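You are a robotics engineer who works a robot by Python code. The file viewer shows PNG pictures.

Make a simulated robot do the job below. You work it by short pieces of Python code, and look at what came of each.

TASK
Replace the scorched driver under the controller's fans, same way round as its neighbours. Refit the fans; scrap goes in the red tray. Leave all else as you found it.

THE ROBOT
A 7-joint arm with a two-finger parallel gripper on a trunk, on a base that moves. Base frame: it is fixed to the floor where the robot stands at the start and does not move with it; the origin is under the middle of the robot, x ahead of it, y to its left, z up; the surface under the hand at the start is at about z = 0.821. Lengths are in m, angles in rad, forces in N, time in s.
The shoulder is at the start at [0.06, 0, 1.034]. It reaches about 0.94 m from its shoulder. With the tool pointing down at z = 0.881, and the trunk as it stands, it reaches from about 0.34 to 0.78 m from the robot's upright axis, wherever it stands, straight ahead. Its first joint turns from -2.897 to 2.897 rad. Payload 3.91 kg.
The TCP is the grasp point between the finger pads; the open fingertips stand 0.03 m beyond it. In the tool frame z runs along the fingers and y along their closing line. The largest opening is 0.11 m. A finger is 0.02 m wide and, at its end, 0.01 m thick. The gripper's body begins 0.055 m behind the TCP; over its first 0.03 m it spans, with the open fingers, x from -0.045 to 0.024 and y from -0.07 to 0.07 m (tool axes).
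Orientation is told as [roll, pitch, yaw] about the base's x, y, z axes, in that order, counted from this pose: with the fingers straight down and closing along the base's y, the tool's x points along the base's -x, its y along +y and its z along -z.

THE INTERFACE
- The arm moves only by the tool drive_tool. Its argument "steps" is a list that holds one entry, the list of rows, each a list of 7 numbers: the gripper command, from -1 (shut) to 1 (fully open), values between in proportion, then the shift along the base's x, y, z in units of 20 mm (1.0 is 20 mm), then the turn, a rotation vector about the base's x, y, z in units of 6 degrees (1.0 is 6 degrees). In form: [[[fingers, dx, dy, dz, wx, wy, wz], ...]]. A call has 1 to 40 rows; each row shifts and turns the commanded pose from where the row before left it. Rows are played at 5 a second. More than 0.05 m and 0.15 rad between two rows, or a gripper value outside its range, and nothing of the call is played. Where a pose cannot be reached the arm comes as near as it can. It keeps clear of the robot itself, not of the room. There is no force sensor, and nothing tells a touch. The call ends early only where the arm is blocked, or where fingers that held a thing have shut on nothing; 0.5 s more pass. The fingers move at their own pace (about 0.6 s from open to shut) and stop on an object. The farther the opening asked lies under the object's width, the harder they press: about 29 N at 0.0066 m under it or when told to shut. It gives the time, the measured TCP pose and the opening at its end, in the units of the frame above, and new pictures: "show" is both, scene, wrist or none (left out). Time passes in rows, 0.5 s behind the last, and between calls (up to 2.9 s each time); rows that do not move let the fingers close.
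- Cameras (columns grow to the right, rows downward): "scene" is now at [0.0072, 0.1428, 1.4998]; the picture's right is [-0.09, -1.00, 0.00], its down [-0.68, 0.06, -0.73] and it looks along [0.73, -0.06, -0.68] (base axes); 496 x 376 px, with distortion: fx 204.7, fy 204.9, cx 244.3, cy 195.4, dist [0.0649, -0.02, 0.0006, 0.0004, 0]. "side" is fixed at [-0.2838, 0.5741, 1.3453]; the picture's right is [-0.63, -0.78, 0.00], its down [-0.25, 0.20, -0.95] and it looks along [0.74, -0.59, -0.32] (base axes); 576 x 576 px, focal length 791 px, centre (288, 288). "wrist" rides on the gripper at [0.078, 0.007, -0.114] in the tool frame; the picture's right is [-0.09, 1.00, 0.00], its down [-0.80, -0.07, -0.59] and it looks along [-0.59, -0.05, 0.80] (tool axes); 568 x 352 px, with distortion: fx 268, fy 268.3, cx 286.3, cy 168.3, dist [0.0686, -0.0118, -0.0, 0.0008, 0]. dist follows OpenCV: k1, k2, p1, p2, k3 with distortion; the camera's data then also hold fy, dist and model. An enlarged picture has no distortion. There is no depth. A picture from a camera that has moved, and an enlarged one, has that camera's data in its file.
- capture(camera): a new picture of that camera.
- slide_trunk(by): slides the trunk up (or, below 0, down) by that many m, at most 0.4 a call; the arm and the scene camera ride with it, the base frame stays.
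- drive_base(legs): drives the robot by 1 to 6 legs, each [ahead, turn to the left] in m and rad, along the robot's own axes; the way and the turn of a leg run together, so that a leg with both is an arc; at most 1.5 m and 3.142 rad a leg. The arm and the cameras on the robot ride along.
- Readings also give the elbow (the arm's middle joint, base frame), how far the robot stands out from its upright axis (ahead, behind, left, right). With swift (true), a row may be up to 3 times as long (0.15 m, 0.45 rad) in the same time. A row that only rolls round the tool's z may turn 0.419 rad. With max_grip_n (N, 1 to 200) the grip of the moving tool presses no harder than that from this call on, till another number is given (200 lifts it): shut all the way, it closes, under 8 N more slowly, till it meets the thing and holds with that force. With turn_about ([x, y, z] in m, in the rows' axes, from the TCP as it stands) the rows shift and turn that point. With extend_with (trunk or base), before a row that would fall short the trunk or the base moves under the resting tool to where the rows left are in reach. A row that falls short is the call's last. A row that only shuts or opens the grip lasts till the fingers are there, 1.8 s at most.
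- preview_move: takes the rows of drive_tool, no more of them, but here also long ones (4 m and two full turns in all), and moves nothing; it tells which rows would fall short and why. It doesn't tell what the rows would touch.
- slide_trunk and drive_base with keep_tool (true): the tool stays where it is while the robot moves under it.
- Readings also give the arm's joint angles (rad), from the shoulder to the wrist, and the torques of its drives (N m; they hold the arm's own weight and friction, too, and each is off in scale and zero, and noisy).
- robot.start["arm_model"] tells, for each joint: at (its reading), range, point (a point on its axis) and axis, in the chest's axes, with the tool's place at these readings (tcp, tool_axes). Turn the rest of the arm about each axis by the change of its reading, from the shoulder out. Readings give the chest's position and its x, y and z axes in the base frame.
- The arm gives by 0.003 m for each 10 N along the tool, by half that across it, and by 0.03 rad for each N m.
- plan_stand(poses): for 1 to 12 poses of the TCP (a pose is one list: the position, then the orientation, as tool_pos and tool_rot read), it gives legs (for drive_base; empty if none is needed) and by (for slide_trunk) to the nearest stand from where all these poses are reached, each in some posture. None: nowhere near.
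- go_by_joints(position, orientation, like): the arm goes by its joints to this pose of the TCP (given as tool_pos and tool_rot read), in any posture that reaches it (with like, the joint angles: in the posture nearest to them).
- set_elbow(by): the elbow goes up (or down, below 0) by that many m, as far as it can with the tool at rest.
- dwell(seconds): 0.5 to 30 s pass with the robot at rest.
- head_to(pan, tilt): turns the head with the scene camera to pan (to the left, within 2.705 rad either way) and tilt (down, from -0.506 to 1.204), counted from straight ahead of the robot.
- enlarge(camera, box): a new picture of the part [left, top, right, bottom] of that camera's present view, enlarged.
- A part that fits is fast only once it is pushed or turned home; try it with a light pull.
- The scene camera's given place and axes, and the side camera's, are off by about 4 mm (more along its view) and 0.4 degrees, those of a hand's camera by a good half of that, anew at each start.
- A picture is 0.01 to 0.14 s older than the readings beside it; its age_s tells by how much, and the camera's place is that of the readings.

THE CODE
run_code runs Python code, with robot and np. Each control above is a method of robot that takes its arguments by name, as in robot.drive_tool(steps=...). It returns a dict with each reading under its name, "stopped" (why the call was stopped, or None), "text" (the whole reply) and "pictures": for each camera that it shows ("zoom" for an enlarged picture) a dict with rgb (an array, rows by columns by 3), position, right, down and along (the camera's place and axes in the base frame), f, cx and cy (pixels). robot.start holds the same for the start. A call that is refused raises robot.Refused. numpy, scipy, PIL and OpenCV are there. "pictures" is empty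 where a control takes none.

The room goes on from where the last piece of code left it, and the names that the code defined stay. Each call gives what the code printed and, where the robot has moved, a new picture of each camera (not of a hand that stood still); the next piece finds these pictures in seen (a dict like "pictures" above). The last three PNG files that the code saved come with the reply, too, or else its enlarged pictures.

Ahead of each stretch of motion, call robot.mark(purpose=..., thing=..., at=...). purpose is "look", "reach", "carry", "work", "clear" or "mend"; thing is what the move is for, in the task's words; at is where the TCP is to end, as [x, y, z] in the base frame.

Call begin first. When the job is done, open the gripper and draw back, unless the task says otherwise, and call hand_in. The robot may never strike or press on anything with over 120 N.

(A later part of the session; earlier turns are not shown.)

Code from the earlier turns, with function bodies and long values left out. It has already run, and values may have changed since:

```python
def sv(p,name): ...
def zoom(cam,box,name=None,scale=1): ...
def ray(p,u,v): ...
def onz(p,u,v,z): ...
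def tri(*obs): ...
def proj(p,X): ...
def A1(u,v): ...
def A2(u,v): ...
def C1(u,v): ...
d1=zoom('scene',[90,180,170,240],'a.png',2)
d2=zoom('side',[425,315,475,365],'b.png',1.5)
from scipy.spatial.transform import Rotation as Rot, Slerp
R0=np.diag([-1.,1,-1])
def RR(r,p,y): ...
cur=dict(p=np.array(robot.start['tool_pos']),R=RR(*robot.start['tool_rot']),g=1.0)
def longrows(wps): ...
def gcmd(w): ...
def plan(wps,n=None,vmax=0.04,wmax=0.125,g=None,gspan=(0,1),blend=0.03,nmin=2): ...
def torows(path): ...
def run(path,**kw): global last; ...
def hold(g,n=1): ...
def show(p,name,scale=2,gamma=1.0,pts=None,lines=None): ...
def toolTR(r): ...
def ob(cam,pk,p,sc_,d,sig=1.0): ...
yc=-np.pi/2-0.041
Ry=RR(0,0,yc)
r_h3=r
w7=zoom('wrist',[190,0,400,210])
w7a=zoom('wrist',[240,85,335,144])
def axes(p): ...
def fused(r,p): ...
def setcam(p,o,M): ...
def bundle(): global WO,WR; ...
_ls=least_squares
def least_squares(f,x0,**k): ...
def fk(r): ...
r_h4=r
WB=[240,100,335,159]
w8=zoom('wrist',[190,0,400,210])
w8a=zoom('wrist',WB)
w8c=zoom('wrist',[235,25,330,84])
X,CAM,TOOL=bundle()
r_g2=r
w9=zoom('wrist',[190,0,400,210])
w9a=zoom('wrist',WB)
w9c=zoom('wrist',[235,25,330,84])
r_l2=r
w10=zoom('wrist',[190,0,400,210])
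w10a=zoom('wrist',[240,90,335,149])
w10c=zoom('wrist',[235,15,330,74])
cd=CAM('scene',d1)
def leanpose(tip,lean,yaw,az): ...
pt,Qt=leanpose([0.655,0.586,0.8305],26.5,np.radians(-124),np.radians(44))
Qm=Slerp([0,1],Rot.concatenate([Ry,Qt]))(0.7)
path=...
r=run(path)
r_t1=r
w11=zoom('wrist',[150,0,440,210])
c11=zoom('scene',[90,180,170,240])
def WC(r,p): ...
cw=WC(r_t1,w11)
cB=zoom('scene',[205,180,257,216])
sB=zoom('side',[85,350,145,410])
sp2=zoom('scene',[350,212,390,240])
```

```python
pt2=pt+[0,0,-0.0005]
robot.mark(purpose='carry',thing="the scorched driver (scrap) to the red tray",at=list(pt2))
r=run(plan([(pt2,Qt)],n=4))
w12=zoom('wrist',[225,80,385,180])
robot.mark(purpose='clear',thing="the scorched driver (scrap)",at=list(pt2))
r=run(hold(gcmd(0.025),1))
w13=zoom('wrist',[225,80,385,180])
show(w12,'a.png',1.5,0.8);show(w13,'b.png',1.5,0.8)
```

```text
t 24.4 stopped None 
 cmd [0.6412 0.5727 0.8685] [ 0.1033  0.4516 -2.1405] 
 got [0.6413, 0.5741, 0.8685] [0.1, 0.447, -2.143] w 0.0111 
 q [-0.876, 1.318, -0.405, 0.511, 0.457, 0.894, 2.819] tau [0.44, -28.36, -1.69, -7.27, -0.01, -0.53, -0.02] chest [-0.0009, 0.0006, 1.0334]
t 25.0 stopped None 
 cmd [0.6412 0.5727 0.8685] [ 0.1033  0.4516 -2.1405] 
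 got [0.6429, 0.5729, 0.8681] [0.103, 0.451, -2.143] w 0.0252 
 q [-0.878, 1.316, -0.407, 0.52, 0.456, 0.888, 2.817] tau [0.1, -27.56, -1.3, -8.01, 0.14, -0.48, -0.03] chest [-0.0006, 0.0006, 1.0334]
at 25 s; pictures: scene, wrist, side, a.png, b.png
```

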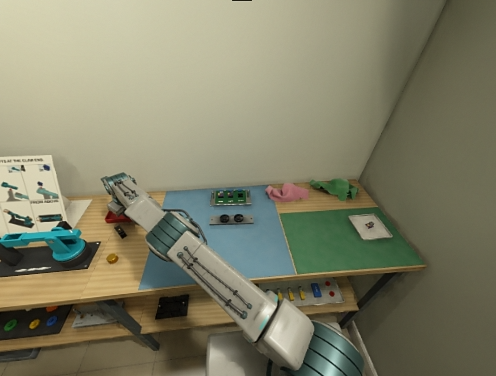

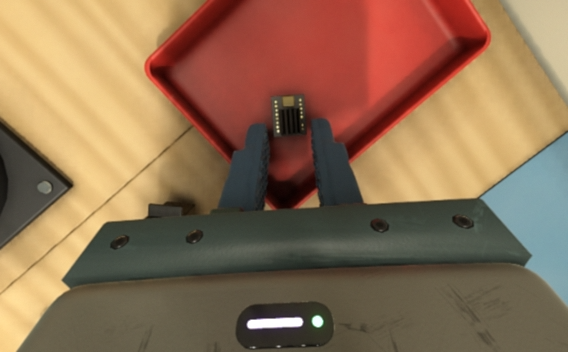

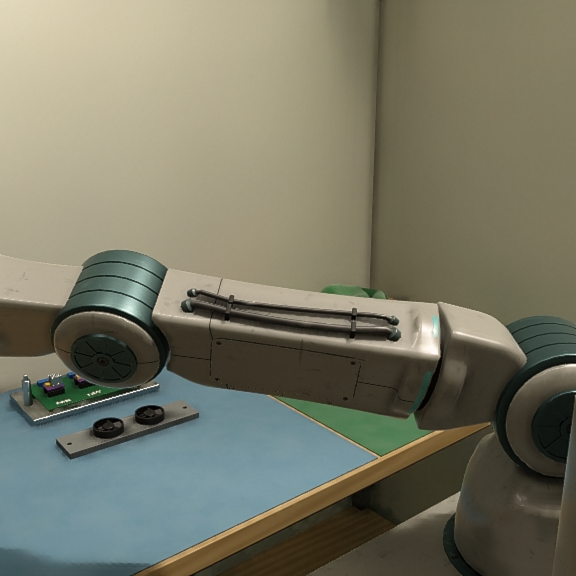

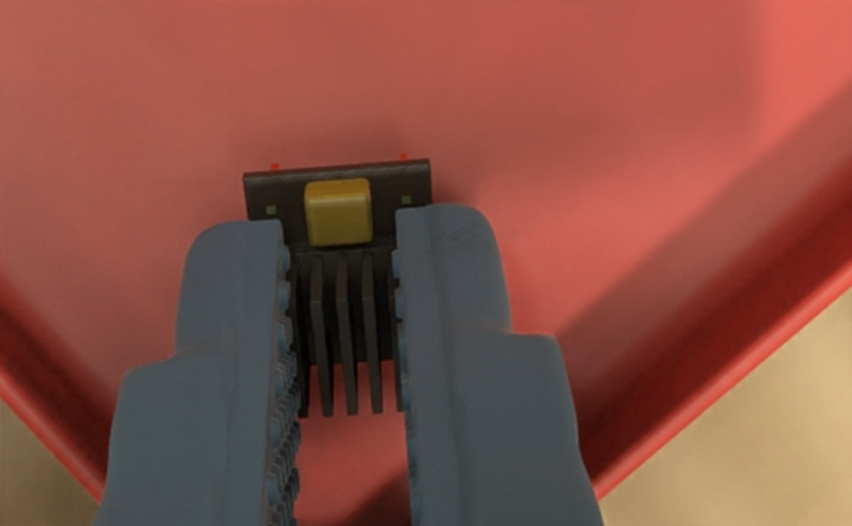

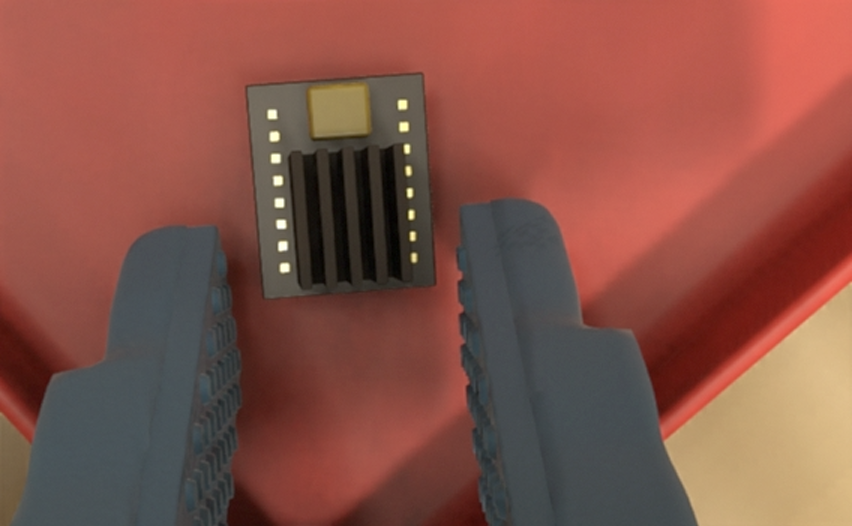

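```python
ctr=(X['spA']+X['spC'])/2; print(ctr)
Rs=RR(0,0,np.radians(-75.7))
hov=np.array([ctr[0],ctr[1]-0.001,0.893])
path=plan([(pt2+[-0.018,-0.018,0.075],Qt),([0.60,0.10,0.96],RR(0,0,np.radians(-95))),([hov[0],hov[1],0.935],Rs),(hov,Rs)],n=31,blend=0.035,g=gcmd(0.030),gspan=(0.3,0.35))
rows=np.array(torows(path));print(np.linalg.norm(rows[:,1:4],axis=1).max()*0.02)
pv=robot.preview_move(steps=[torows(path)])['text'];print(pv)
assert pv.startswith('every')
robot.mark(purpose='reach',thing="the spare driver",at=[hov[0],hov[1],0.868])
r=run(path); r_h5=r
w14=zoom('wrist',[190,0,400,210]); w14a=zoom('wrist',[240,85,335,144]); s14=zoom('side',[410,290,490,370])
show(w14a,'b.png',2,0.9);show(s14,'c.png',1.5,0.8)
```

```text
[ 0.5046 -0.4173  0.8351]
0.04553106066796187
every row is in reach
t 31.5 stopped None 
 cmd [ 0.5046 -0.4183  0.893 ] [ 0.      0.     -1.3212] 
 got [0.5051, -0.4163, 0.8938] [-0.005, -0.002, -1.319] w 0.0285 
 q [0.567, 0.831, -0.305, 1.372, 0.267, 0.981, 0.393] tau [-0.13, -22.24, -1.5, -6.55, 0.06, -0.06, 0.0] chest [-0.0008, 0.0002, 1.0334]
at 32 s; pictures: scene, wrist, side, b.png, c.png
```

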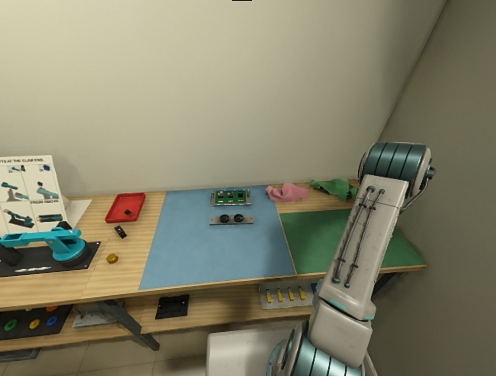

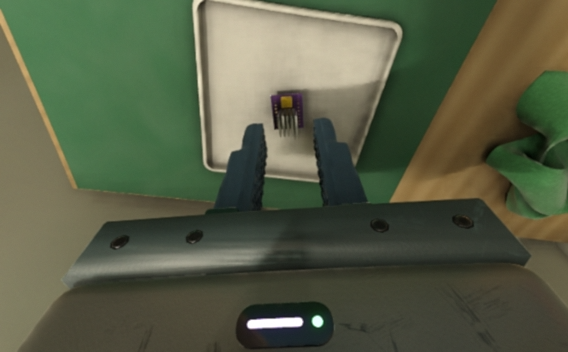

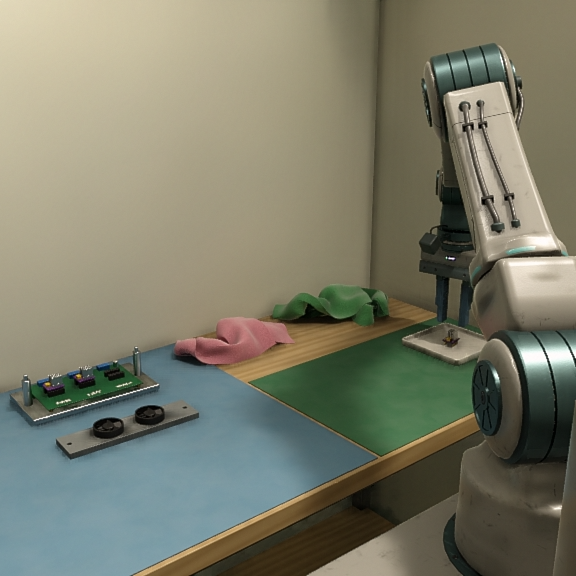

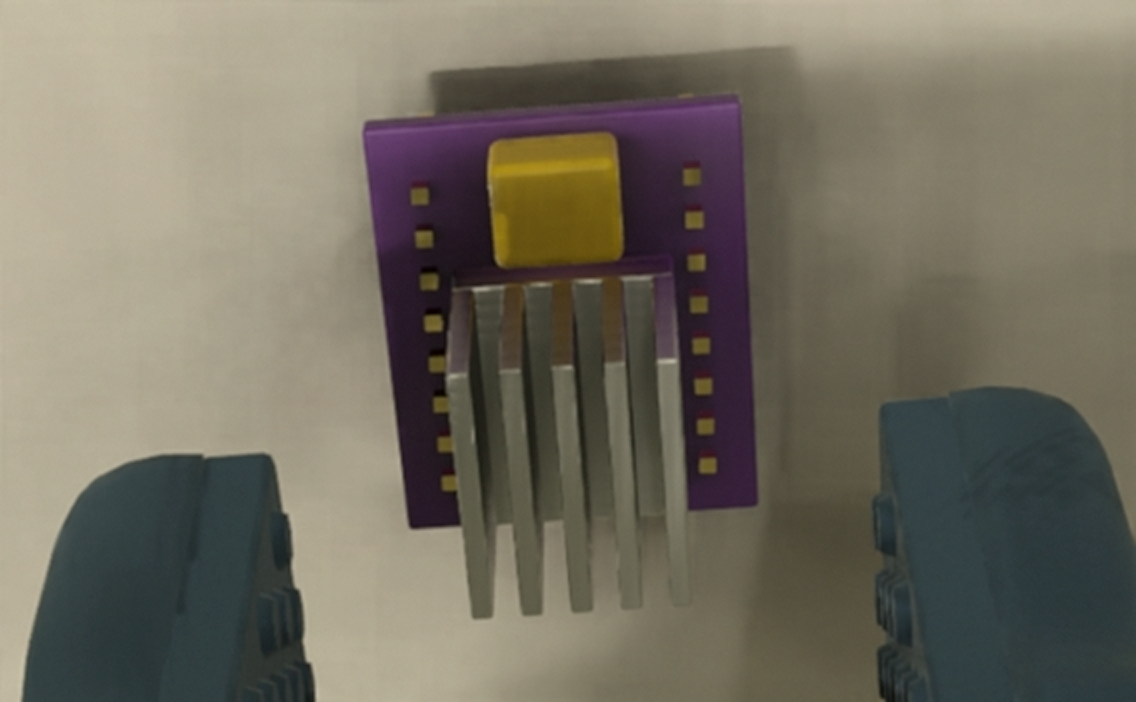

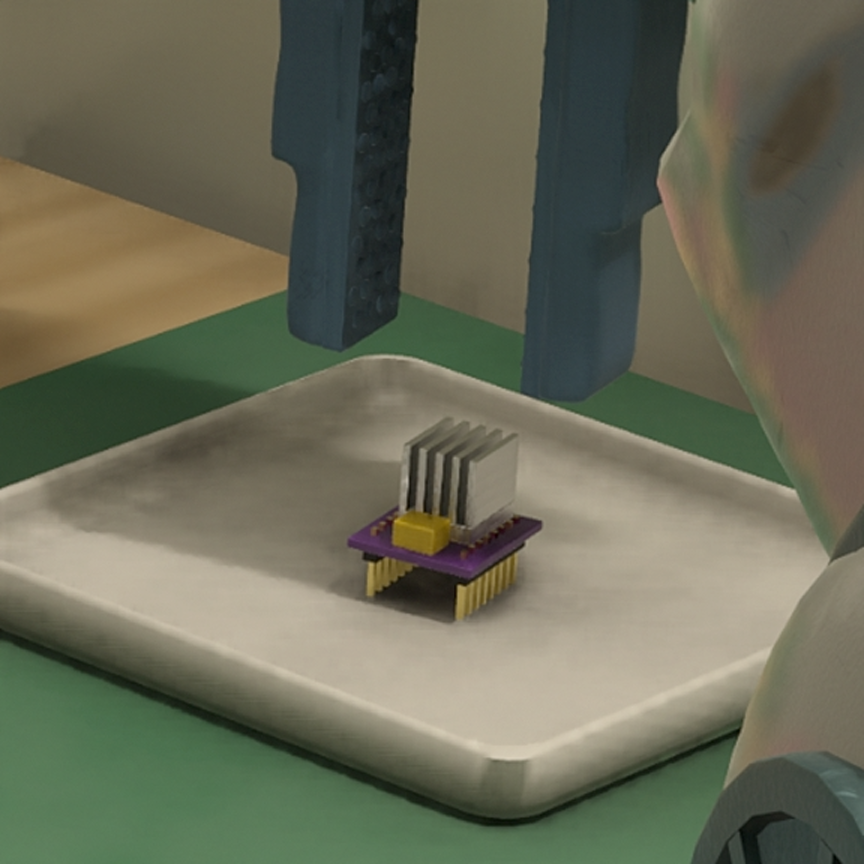

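```python
DM={}
for a_,sy in (('F',-1),('B',1)):
    for b_,sx in (('L',1),('R',-1)):
        DM[a_+b_]=np.array([12.37*sx,10.46*sy,0])/1e3
        DM['h'+a_+b_]=np.array([4.0 if sx>0 else -10.85,6.15*sy,-14.1])/1e3
    for i in range(8):
        DM['p%s%d'%(a_,i+1)]=np.array([8.89-2.54*i,7.62*sy,-1.1])/1e3
        DM['t%s%d'%(a_,i+1)]=np.array([8.89-2.54*i,7.62*sy,10.2])/1e3
def TC(p): return setcam(p,WO,WR)
def pnp(obs,t0,r0=np.zeros(3),rs=(0.003,0.003,1),ts=(1,1,1),model=DM):
    def res(x):
        Rm=Rot.from_rotvec(x[3:]).as_matrix();o=[]
        for c,sc_,d in obs:
            for k,uv in d.items(): o+=list((proj(c,x[:3]+Rm@model[k])[0]-np.array(uv)/sc_)/(0.4 if 'p' in k else 0.8))
        return np.r_[o,(x[3:]-r0)/rs,(x[:3]-t0)/ts]
    s=_ls(res,np.r_[t0,r0],x_scale=0.001)
    print('t mm',(s.x[:3]*1e3).round(2),'rot',s.x[3:].round(4),'rms',np.sqrt((s.fun**2).mean()).round(2))
    return s.x
def tiltprior(r,p):
    T,R=fused(r,p);d=R.T@np.array([0,0,-1.]);return np.array([-d[1],d[0],0])
def toT(c,r,p):
    T,R=fused(r,p);return setcam(c,R.T@(c['position']-T),R.T@axes(c))
ow=dict(FL=(363,133),BL=(740,104),FR=(408,529),BR=(758,505),hFL=(446,376),hBL=(677,359),hFR=(472,618),hBR=(691,604),pF1=(420,196),pF4=(433,324),pB1=(691.5,176.5),pB4=(699,304),pB8=(708,466))
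x=pnp([(TC(w14a),2,ow)],[0,0,0.057],tiltprior(r_h5,w14))
os_=dict(BL=(297,430),FL=(493,482),FR=(608,402),hFR=(572,262),hBR=(459,235),hBL=(387,279),hFL=(501,308))
x2=pnp([(TC(w14a),2,ow),(toT(CAM('side',d2),r_h5,w14),1.5,{k:os_[k] for k in ('BL',)})],[0,0,0.057],tiltprior(r_h5,w14))
T,R=fused(r_h5,w14);print(T,T+R@x[:3],T+R@x2[:3])
cs=toT(CAM('side',s14),r_h5,w14)
print(proj(cs,np.array([[0.0097,0.0151,0.0299],[-0.0097,0.0151,0.0299],[0.0097,-0.0151,0.0299]]))*1.5,'seen (340,351),(397,317),(522,393)')
print(proj(cs,np.array([x[:3]+Rot.from_rotvec(x[3:]).apply(DM[k]) for k in ('BL','FL','FR')]))*1.5,'seen (348,539),(470,571),(542,521)')
# check on the old driver
pnp([(TC(w7a),2,dict(FL=(390,178),BL=(769,147),FR=(438,571),BR=(788,543),hFL=(478,421),hBL=(710,403),hFR=(504,663),hBR=(725,646),pF1=(446,241),pF8=(479,525),pB1=(719,217),pB8=(737,504)))],[0,0,0.057],tiltprior(r_h3,w7))
```

```text
t mm [ 2.08 -0.95 58.69] rot [-0.0034 -0.0007  0.0105] rms 0.53
t mm [ 2.4  -0.93 57.98] rot [-0.004   0.0011  0.0102] rms 1.25
[ 0.5045 -0.4162  0.894 ] [ 0.5029 -0.4146  0.8353] [ 0.5029 -0.4143  0.836 ]
[[336.6583 355.2066]
 [392.5086 319.0446]
 [516.8199 397.489 ]] seen (340,351),(397,317),(522,393)
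[[344.3252 544.5527]
 [467.7851 576.2434]
 [538.9921 527.1087]] seen (348,539),(470,571),(542,521)
t mm [ 0.26  0.51 56.82] rot [ 0.0045  0.0029 -0.    ] rms 0.65
at 32 s; pictures: none, as the robot has not moved
```

```python
tgt=cur['p']+[-0.0015,0.0004,-0.026]; Rs2=RR(0,0,np.radians(-75.7)-0.0104)
robot.mark(purpose='reach',thing="the spare driver",at=list(tgt))
r=run(plan([(tgt,Rs2)],n=4,g=gcmd(0.021))); r_h6=r
w15=zoom('wrist',[190,0,400,210]); w15a=zoom('wrist',WB); s15=zoom('side',[410,290,490,370])
show(w15a,'b.png',2,0.9);show(s15,'c.png',1.5,0.8)
```

```text
t 32.7 stopped None 
 cmd [ 0.5031 -0.4179  0.867 ] [ 0.      0.     -1.3316] 
 got [0.5029, -0.4168, 0.8683] [0.007, -0.004, -1.333] w 0.0212 
 q [0.574, 0.859, -0.295, 1.398, 0.283, 0.923, 0.389] tau [-0.31, -22.01, -1.61, -6.89, 0.08, 0.06, 0.03] chest [-0.0008, 0.0002, 1.0334]
at 33 s; pictures: scene, wrist, side, b.png, c.png
```

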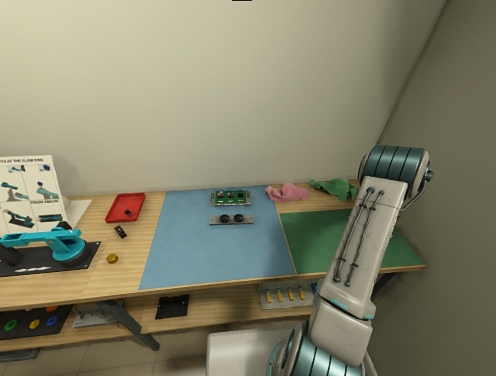

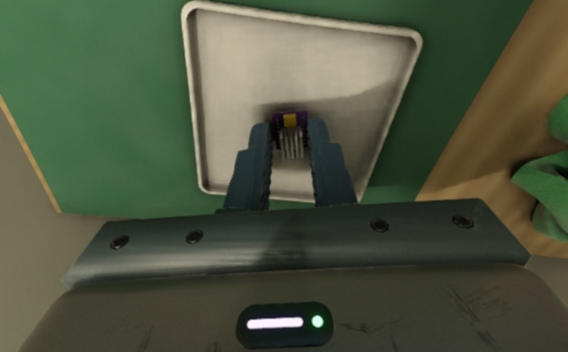

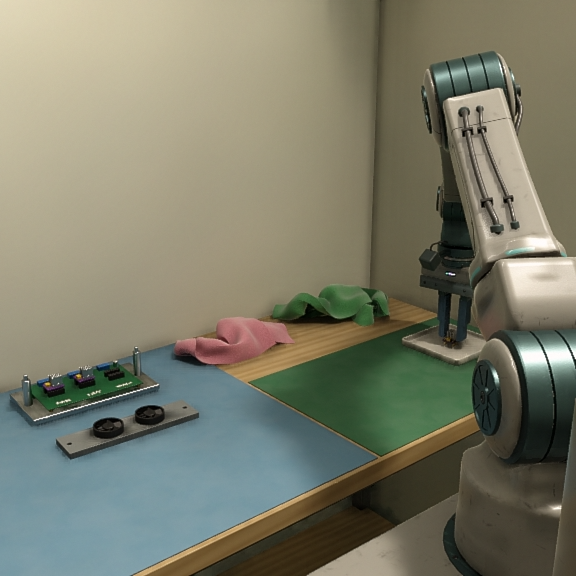

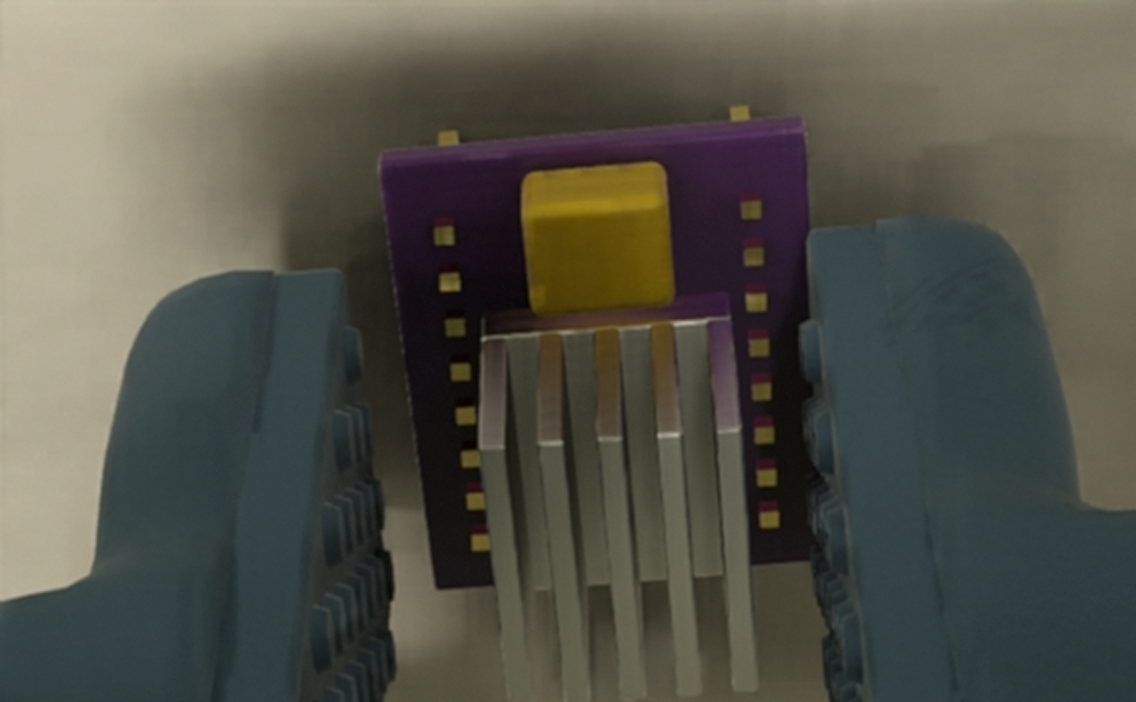

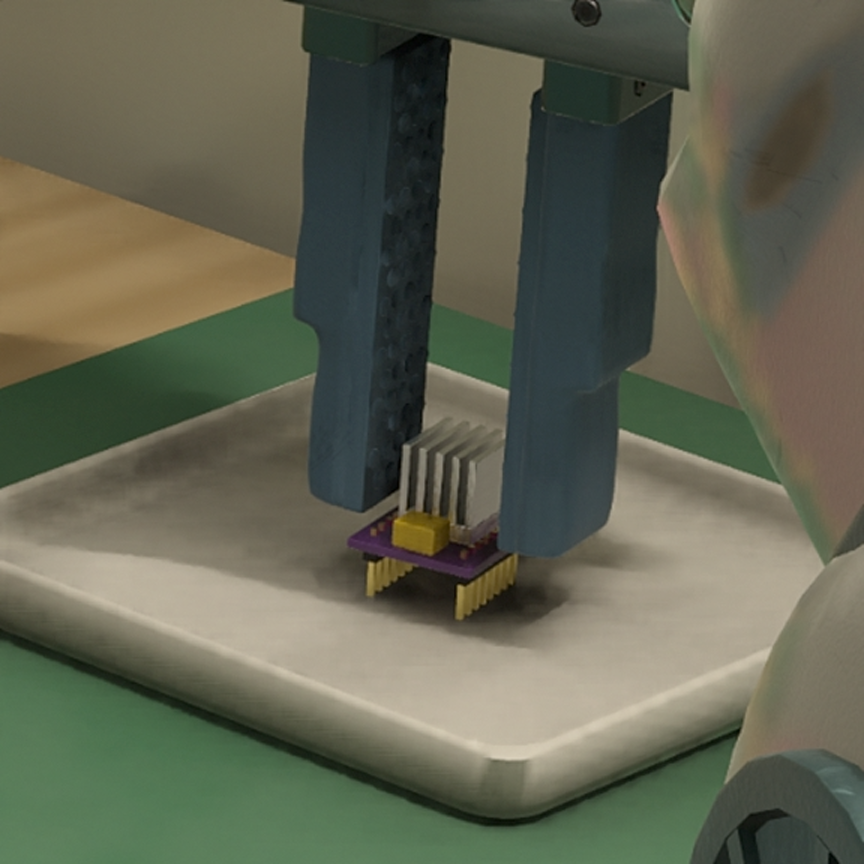

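```python
x=pnp([(TC(w15a),2,dict(FL=(380,165),BL=(807,128),FR=(434,590),hFL=(480,448),hBL=(740,429),hBR=(758,690),pF1=(444,236),pF4=(460,372),pF5=(465,416),pB1=(751,210),pB4=(758.5,347),pB8=(769,519)))],[0,0,0.033],tiltprior(r_h6,w15))
tgt=cur['p']+0.0009*np.array([0.971,0.2385,0])+[0,0,-0.0002]
robot.mark(purpose='reach',thing="the spare driver",at=list(tgt))
r=run([(tgt,Rs2,gcmd(0.017)),(tgt,Rs2,-1.0),(tgt,Rs2,-1.0)]); r_g3=r
w16a=zoom('wrist',WB); s16=zoom('side',[410,290,490,370])
show(w16a,'b.png',2,0.9);show(s16,'c.png',1.5,0.8)
```

```text
t mm [ 1.26  1.18 33.07] rot [ 0.0076  0.0017 -0.0003] rms 0.61
t 33.9 stopped None 
 cmd [ 0.5039 -0.4177  0.8668] [ 0.      0.     -1.3316] 
 got [0.5023, -0.4165, 0.8682] [0.007, -0.004, -1.333] w 0.0113 
 q [0.572, 0.857, -0.295, 1.398, 0.283, 0.922, 0.391] tau [0.09, -22.58, -1.66, -6.67, 0.04, 0.03, -0.04] chest [-0.0008, 0.0002, 1.0334]
at 34 s; pictures: scene, wrist, side, b.png, c.png
```

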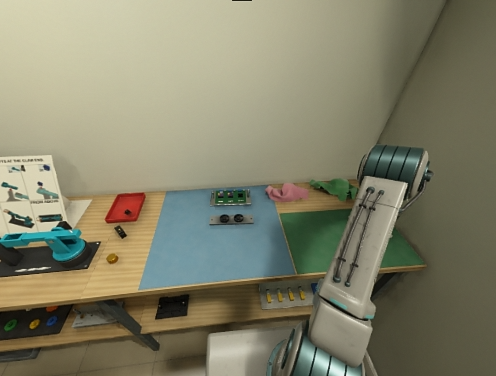

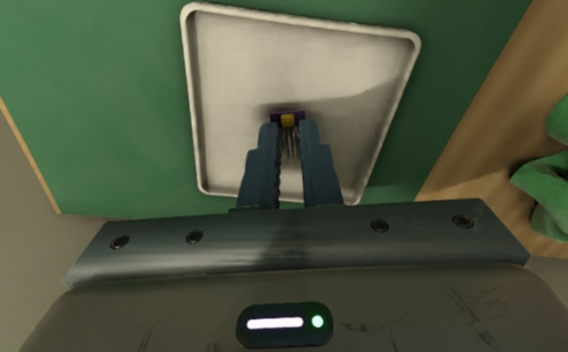

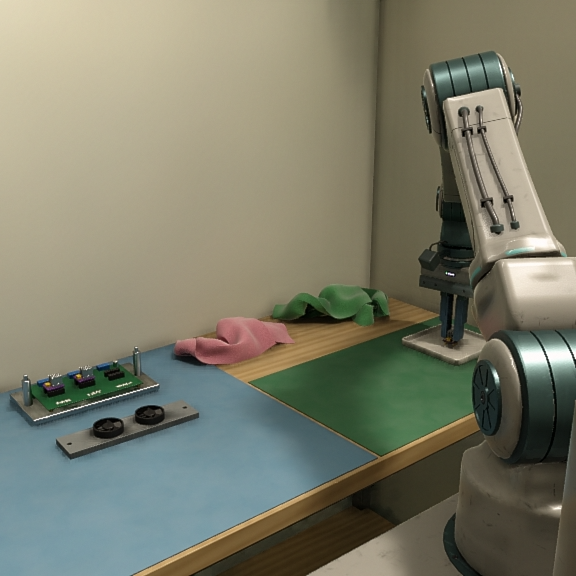

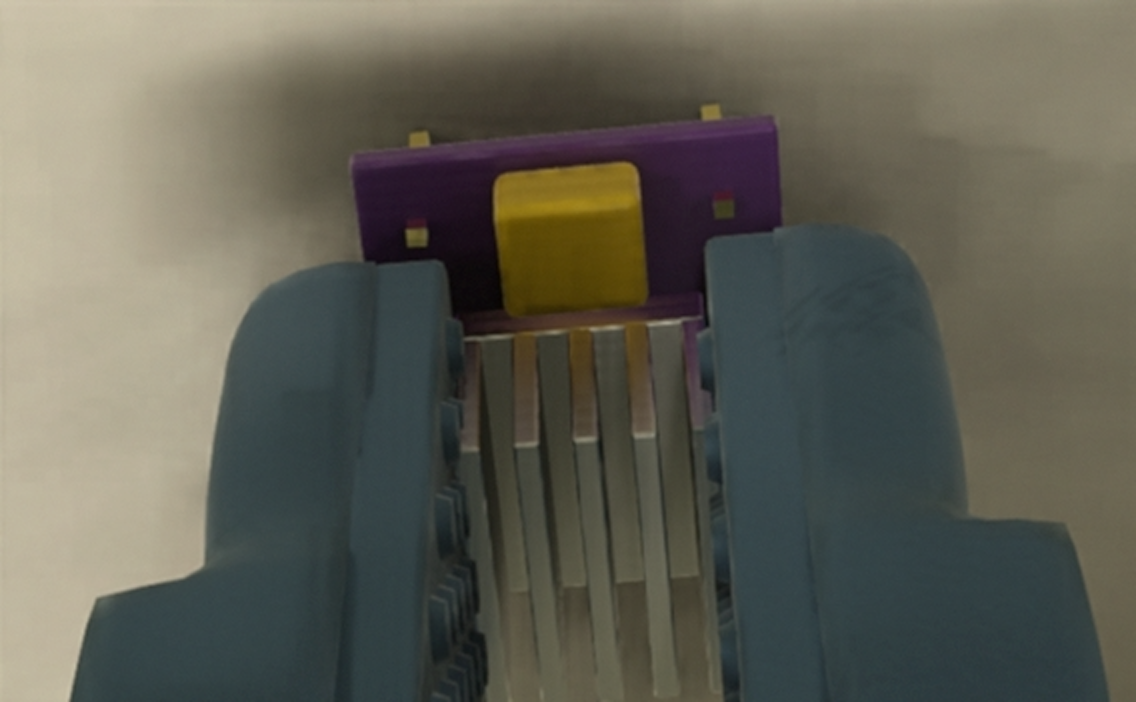

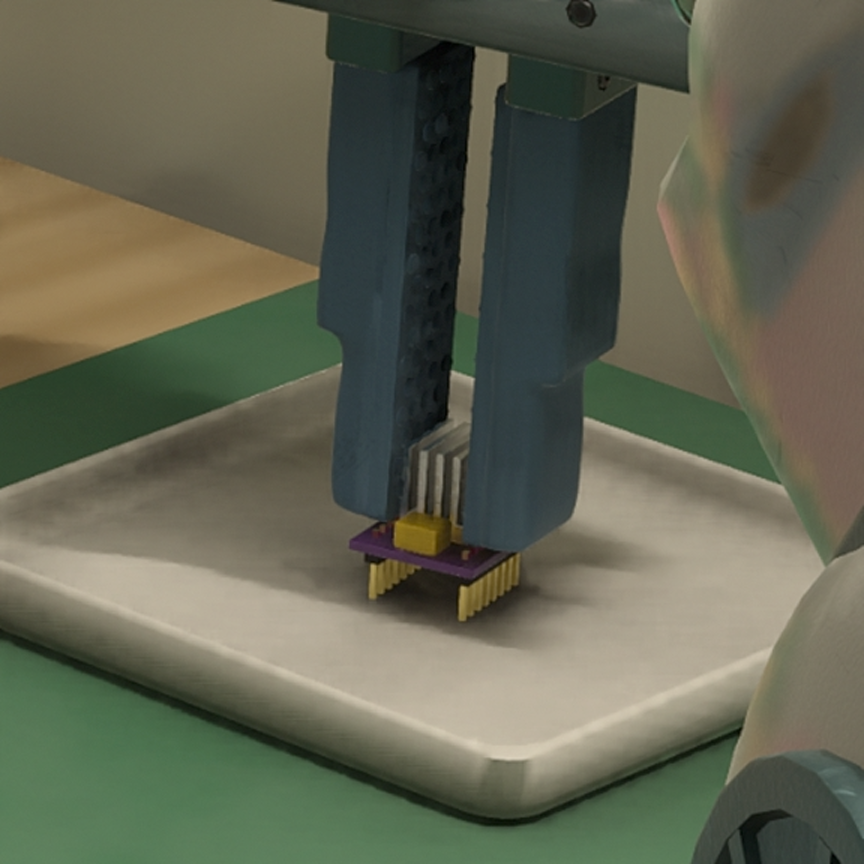

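```python
hov=np.array([0.7181,0.0950,0.896])
path=plan([(cur['p']+[0,0,0.075],Rs2),([0.7181,0.095,0.955],Ry),(hov,Ry)],n=21,blend=0.03)
rows=np.array(torows(path));print(np.linalg.norm(rows[:,1:4],axis=1).max()*0.02); print(np.array([p[0] for p in path[-7:]]))
pv=robot.preview_move(steps=[torows(path)])['text'];print(pv)
assert pv.startswith('every')
robot.mark(purpose='carry',thing="the spare driver",at=[0.718,0.095,0.8835])
r=run(path); r_h7=r
w17=zoom('wrist',[190,0,400,210]); w17a=zoom('wrist',[240,90,335,149]);w17c=zoom('wrist',[235,15,330,74]); s17=zoom('side',[70,320,166,416])
show(w17c,'a.png',2,0.9);show(w17a,'b.png',2,0.6);show(s17,'c.png',1.7,0.7)
```

```text
0.041952617495707514
[[0.6807 0.0054 0.9527]
 [0.6965 0.0434 0.9537]
 [0.7105 0.0768 0.953 ]
 [0.7171 0.0926 0.9384]
 [0.7181 0.095  0.9165]
 [0.7181 0.095  0.9012]
 [0.7181 0.095  0.896 ]]
every row is in reach
t 38.5 stopped None 
 cmd [0.7181 0.095  0.896 ] [ 0.      0.     -1.6118] 
 got [0.7185, 0.0975, 0.8974] [0.004, 0.003, -1.617] w 0.0113 
 q [-0.3, 0.979, -0.319, 1.063, 0.297, 1.136, 1.606] tau [0.3, -25.04, -1.72, -7.03, 0.04, -0.03, -0.07] chest [-0.0008, 0.0005, 1.0334]
at 38 s; pictures: scene, wrist, side, a.png, b.png, c.png
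```

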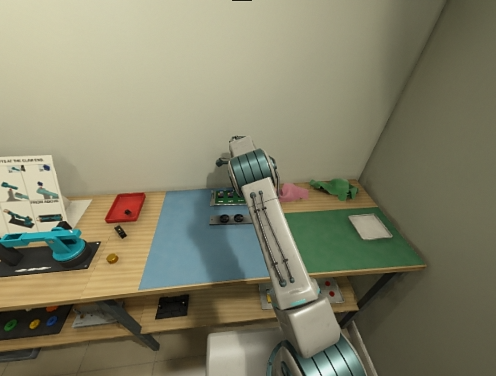

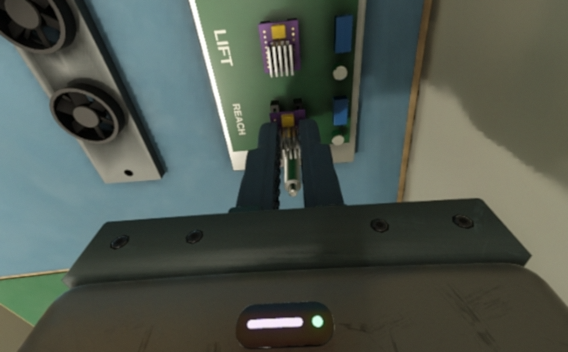

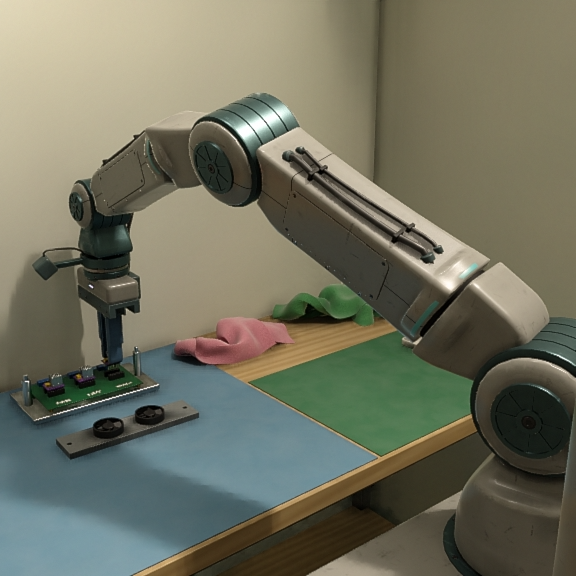

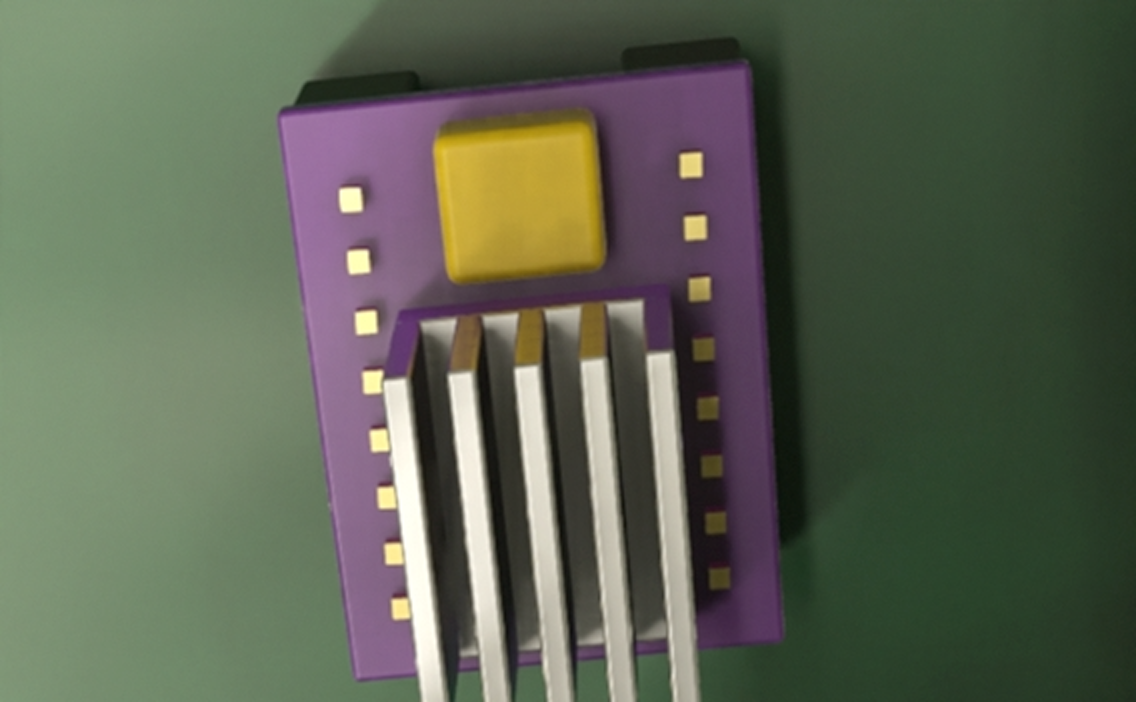

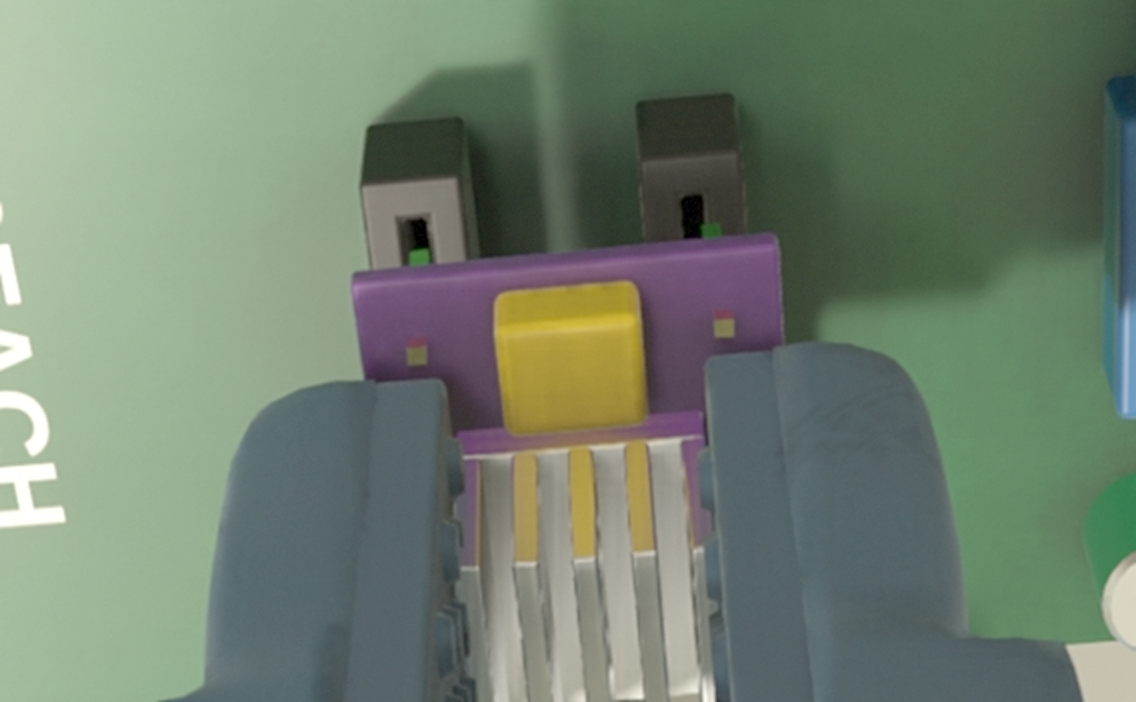

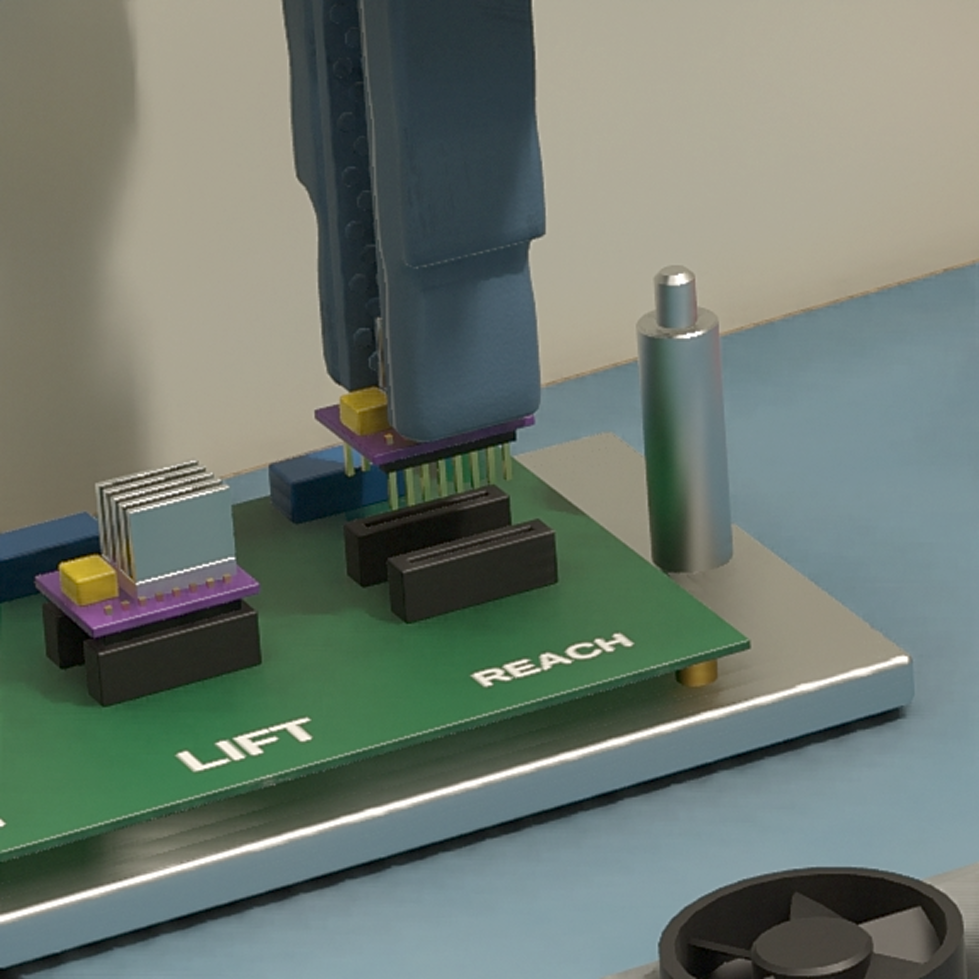

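```python
CM={'M'+k:v+[0.0461,0,0] for k,v in DM.items()}; CM.update({'R'+k:v for k,v in DM.items()})
x4=pnp([(TC(w8a),2,dict(RpF1=(449,241),RpF8=(486,547),RpB1=(756,215),RpB8=(773.5,524),RFL=(386,169),RBL=(812,134),RFR=(439,595),RhBR=(762,696))),
        (TC(w8c),2,dict(MpF1=(385.5,101),MpF8=(438.5,545),MpB1=(759,64.5),MpB8=(783.5,512),MFR=(386,621),MBR=(852,579),MhFL=(424,304),MhBL=(742,272)))],[0,0,0.033],tiltprior(r_h4,w8),rs=(0.001,0.001,1),model=CM)
def inframe(c,x):
    Rm=Rot.from_rotvec(x[3:]).as_matrix();return setcam(c,Rm.T@(c['position']-x[:3]),Rm.T@axes(c))
for k,uv in dict(s1=(397,76),s2=(501,67),s3=(688,51),s4=(793,42)).items():
    CM[k]=onz(inframe(TC(w8a),x4),uv[0]/2,uv[1]/2,0.0125);print(k,CM[k]*1e3)
print('g2');xg=pnp([(TC(w9a),2,dict(s1=(377,72),s2=(481,64),s3=(666,48),s4=(771,39))),(TC(w9c),2,dict(MpF1=(362,101),MpF3=(378,234),MpB1=(733.5,65.5),MpB8=(759,512),MFR=(363,619),MBR=(828,577),MhFL=(398,302),MhBL=(715,272)))],[0,0,0.033],tiltprior(r_g2,w9),rs=(0.001,0.001,1),model=CM)
print('l2');xl=pnp([(TC(w10a),2,dict(s1=(381,110),s2=(479,101),s3=(654,87),s4=(752,78))),(TC(w10c),2,dict(MpF1=(372,173),MpF3=(387,298),MpB1=(718,140),MpB8=(742.5,560),MFR=(372,661),MBR=(807,623),MhFL=(408,357),MhBL=(701,328)))],[0,0,0.045],tiltprior(r_l2,w10),rs=(0.001,0.001,1),model=CM)
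print('h7');x7=pnp([(TC(w17a),2,dict(s1=(366,126),s2=(462,117),s3=(637,101),s4=(734,92))),(TC(w17c),2,dict(MpF1=(351,199.5),MpF3=(366,322),MpB1=(691,165.5),MpB8=(719,578.5),MFR=(355,681),MBR=(784,640),MhFL=(384,379),MhBL=(674,349)))],[0,0,0.045],tiltprior(r_h7,w17),rs=(0.001,0.001,1),model=CM)
print('slots',[ (onz(inframe(TC(w17a),x7),u/2,v/2,0.0041)*1e3).round(2) for u,v in [(395,218),(432,215),(675,195),(709,192)]])
heldobs=dict(pF1=(416.5,355.5),pB1=(724,328),FL=(352,285),BL=(779,247),hFL=(459,568))
DM['f3L']=np.array([4.0,0,-14.1])/1e3;DM['f3R']=np.array([-10.85,0,-14.1])/1e3
DM['tipF']=np.array([9.39,-7.62,10.2])/1e3;DM['tipB']=np.array([9.39,7.62,10.2])/1e3
heldobs=dict(pF1=(416.5,355.5),pB1=(724,328),FL=(352,285),BL=(779,247),f3L=(584,558),tipF=(418.5,250),tipB=(710.5,224.5))
print('held new');xh=pnp([(TC(w17a),2,heldobs)],[0.00126,0,0.0330],np.array([0.007,0.003,0]),rs=(0.01,0.004,0.01),ts=(1,1,0.0003))
print('held old');xo=pnp([(TC(w10a),2,dict(pF1=(424,356),pB1=(730,333),FL=(361,286),BL=(786,253),f3L=(583,560),tipF=(431,251),tipB=(722.5,229)))],[0.00126,0,0.0328],np.array([0.003,0.005,0]),rs=(0.01,0.004,0.01),ts=(1,1,0.0003))
def rel(xh,xc):
    Rc=Rot.from_rotvec(xc[3:]);Rh=Rot.from_rotvec(xh[3:])
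    for k in ('tF1','tF8','tB1','tB8'): print(k,((Rc.inv().apply(xh[:3]+Rh.apply(DM[k])-xc[:3])-DM[k])*1e3).round(2))
    print('rel rot',(Rc.inv()*Rh).as_rotvec())
print('old seated');rel(xo,xg);print('old out');rel(xo,xl);print('new');rel(xh,x7)
s17z=zoom('side',[95,350,135,390]);show(s17z,'c.png',1.7,0.7)
```

```text
t mm [ 0.94  1.43 33.07] rot [ 0.0032  0.0059 -0.001 ] rms 0.77
s1 [ 11.9329 -10.3814  12.5   ]
s2 [11.9411 -4.898  12.5   ]
s3 [11.9456  4.9135 12.5   ]
s4 [11.949  10.3965 12.5   ]
g2
t mm [ 0.92  0.26 33.69] rot [0.0019 0.0064 0.0019] rms 0.55
l2
t mm [ 0.59 -0.13 45.83] rot [0.0038 0.0055 0.0023] rms 0.61
h7
t mm [-0.62 -1.11 47.05] rot [ 0.0046 -0.0035 -0.0024] rms 0.54
slots [array([ 9.85, -8.64,  4.1 ]), array([ 9.84, -6.61,  4.1 ]), array([9.78, 6.67, 4.1 ]), array([9.78, 8.52, 4.1 ])]
held new
t mm [ 1.43 -0.18 32.92] rot [0.0197 0.0013 0.0016] rms 0.54
held old
t mm [ 1.16  0.14 33.08] rot [-0.0058  0.0002  0.0036] rms 0.68
old seated
tF1 [ 0.19 -0.03 -0.5 ]
tF8 [ 0.2  -0.06 -0.61]
tB1 [ 0.17 -0.03 -0.61]
tB8 [ 0.17 -0.06 -0.72]
rel rot [-0.0077 -0.0062  0.0017]
old out
tF1 [  0.59   0.33 -12.63]
tF8 [  0.6    0.31 -12.72]
tB1 [  0.58   0.33 -12.77]
tB8 [  0.58   0.31 -12.87]
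rel rot [-0.0096 -0.0053  0.0013]
new
tF1 [  2.08   0.75 -14.3 ]
tF8 [  2.08   0.68 -14.22]
tB1 [  2.02   0.75 -14.07]
tB8 [  2.02   0.68 -13.99]
rel rot [0.0151 0.0048 0.0039]
at 38 s; pictures: c.png
```

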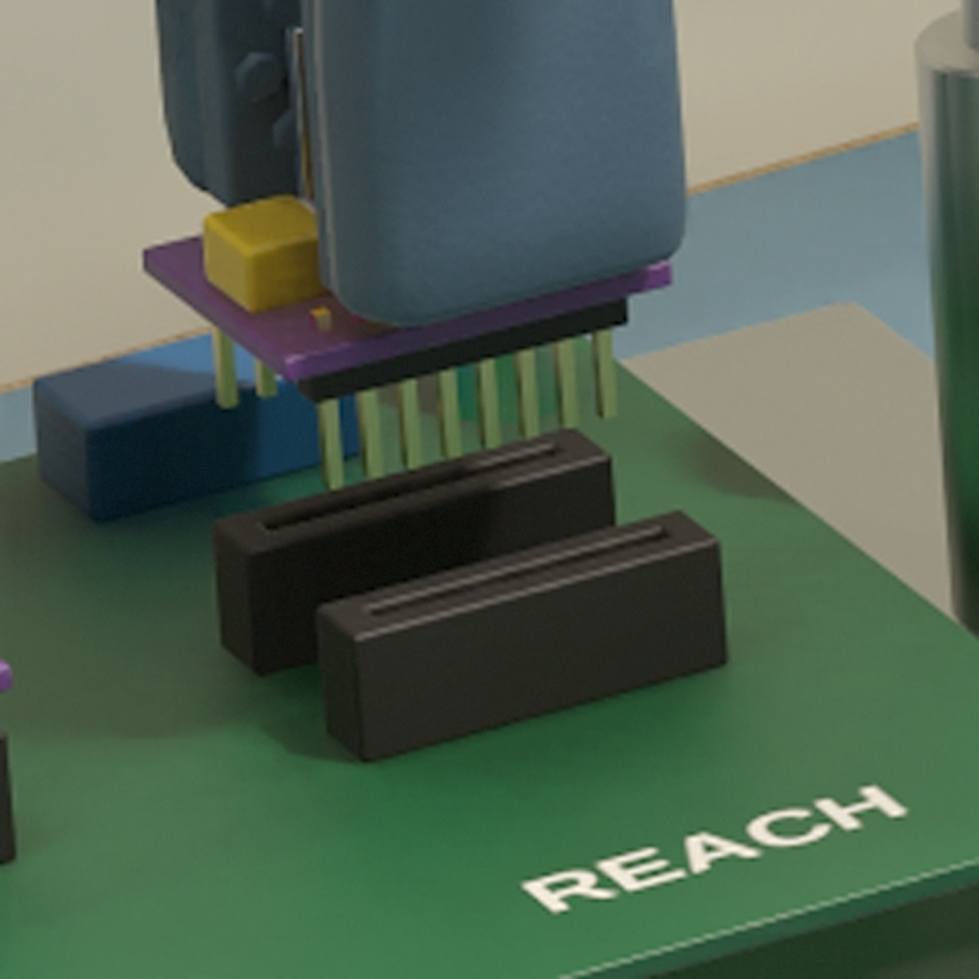

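```python
RC=(RR(0,0,yc-0.002).as_matrix()@R0)  # controller frame axes in base
def corrected(dpos_mm,drot,lever=np.array([0.0014,0,0.043])):
    D=Rot.from_rotvec(RC@np.array(drot)); Rm=cur['R'].as_matrix()@R0
    tip=cur['p']+Rm@lever+RC@(np.array(dpos_mm)/1e3)
    Q=D*cur['R'];return tip-(Q.as_matrix()@R0)@lever,Q
# side camera in controller frame
cs=CAM('side',s17z); xs=np.r_[0.7171,0.0971,0.8510,Rot.from_matrix(RC).as_rotvec()]
sl=np.array([onz(inframe(cs,xs),u/1.7,v/1.7,0.0041) for u,v in [(366,612),(669,530),(259,527),(561,447)]]);print(sl*1e3)
off=sl.mean(0)*[1,1,0]; xs[:3]+=RC@off
print([(onz(inframe(cs,xs),u/1.7,v/1.7,0.0102-0.0142)-DM[k])*1e3 for k,(u,v) in dict(tF1=(335,486),tF8=(608,415),tB1=(228,405)).items()])
p,Q=corrected([-2.0,-0.72,6.2],[-0.008,-0.003,-0.003]);print(p,Q.as_euler('xyz'))
robot.mark(purpose='carry',thing="the spare driver",at=list(p))
r=run(plan([(p,Q)],n=3)); r_h8=r
def pics():
    return dict(w=zoom('wrist',[190,0,400,210]),a=zoom('wrist',[240,90,335,149]),c=zoom('wrist',[235,20,330,79]),s=zoom('side',[70,320,166,416]),z=zoom('side',[95,350,135,390]))
def showp(p): show(p['c'],'a.png',2,0.9);show(p['a'],'b.png',2,0.6);show(p['z'],'c.png',1.7,0.7)
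p8=pics();showp(p8)
```

```text
[[ 9.829  -7.1704  4.1   ]
 [-9.9828 -7.1406  4.1   ]
 [ 9.9212  8.0038  4.1   ]
 [-9.9104  7.9445  4.1   ]]
[array([  1.8286,   1.2182, -14.2   ]), array([  1.9355,   1.0113, -14.2   ]), array([  2.1048,   0.7558, -14.2   ])]
[0.717  0.0932 0.8898] [ 0.008  -0.003  -1.6088]
t 39.3 stopped None 
 cmd [0.717  0.0932 0.8898] [ 0.008  -0.003  -1.6088] 
 got [0.7173, 0.0936, 0.8917] [0.005, -0.004, -1.605] w 0.0113 
 q [-0.302, 0.981, -0.321, 1.08, 0.29, 1.119, 1.595] tau [-0.34, -24.35, -1.66, -7.02, 0.1, -0.08, 0.02] chest [-0.0008, 0.0004, 1.0334]
at 39 s; pictures: scene, wrist, side, a.png, b.png, c.png
```

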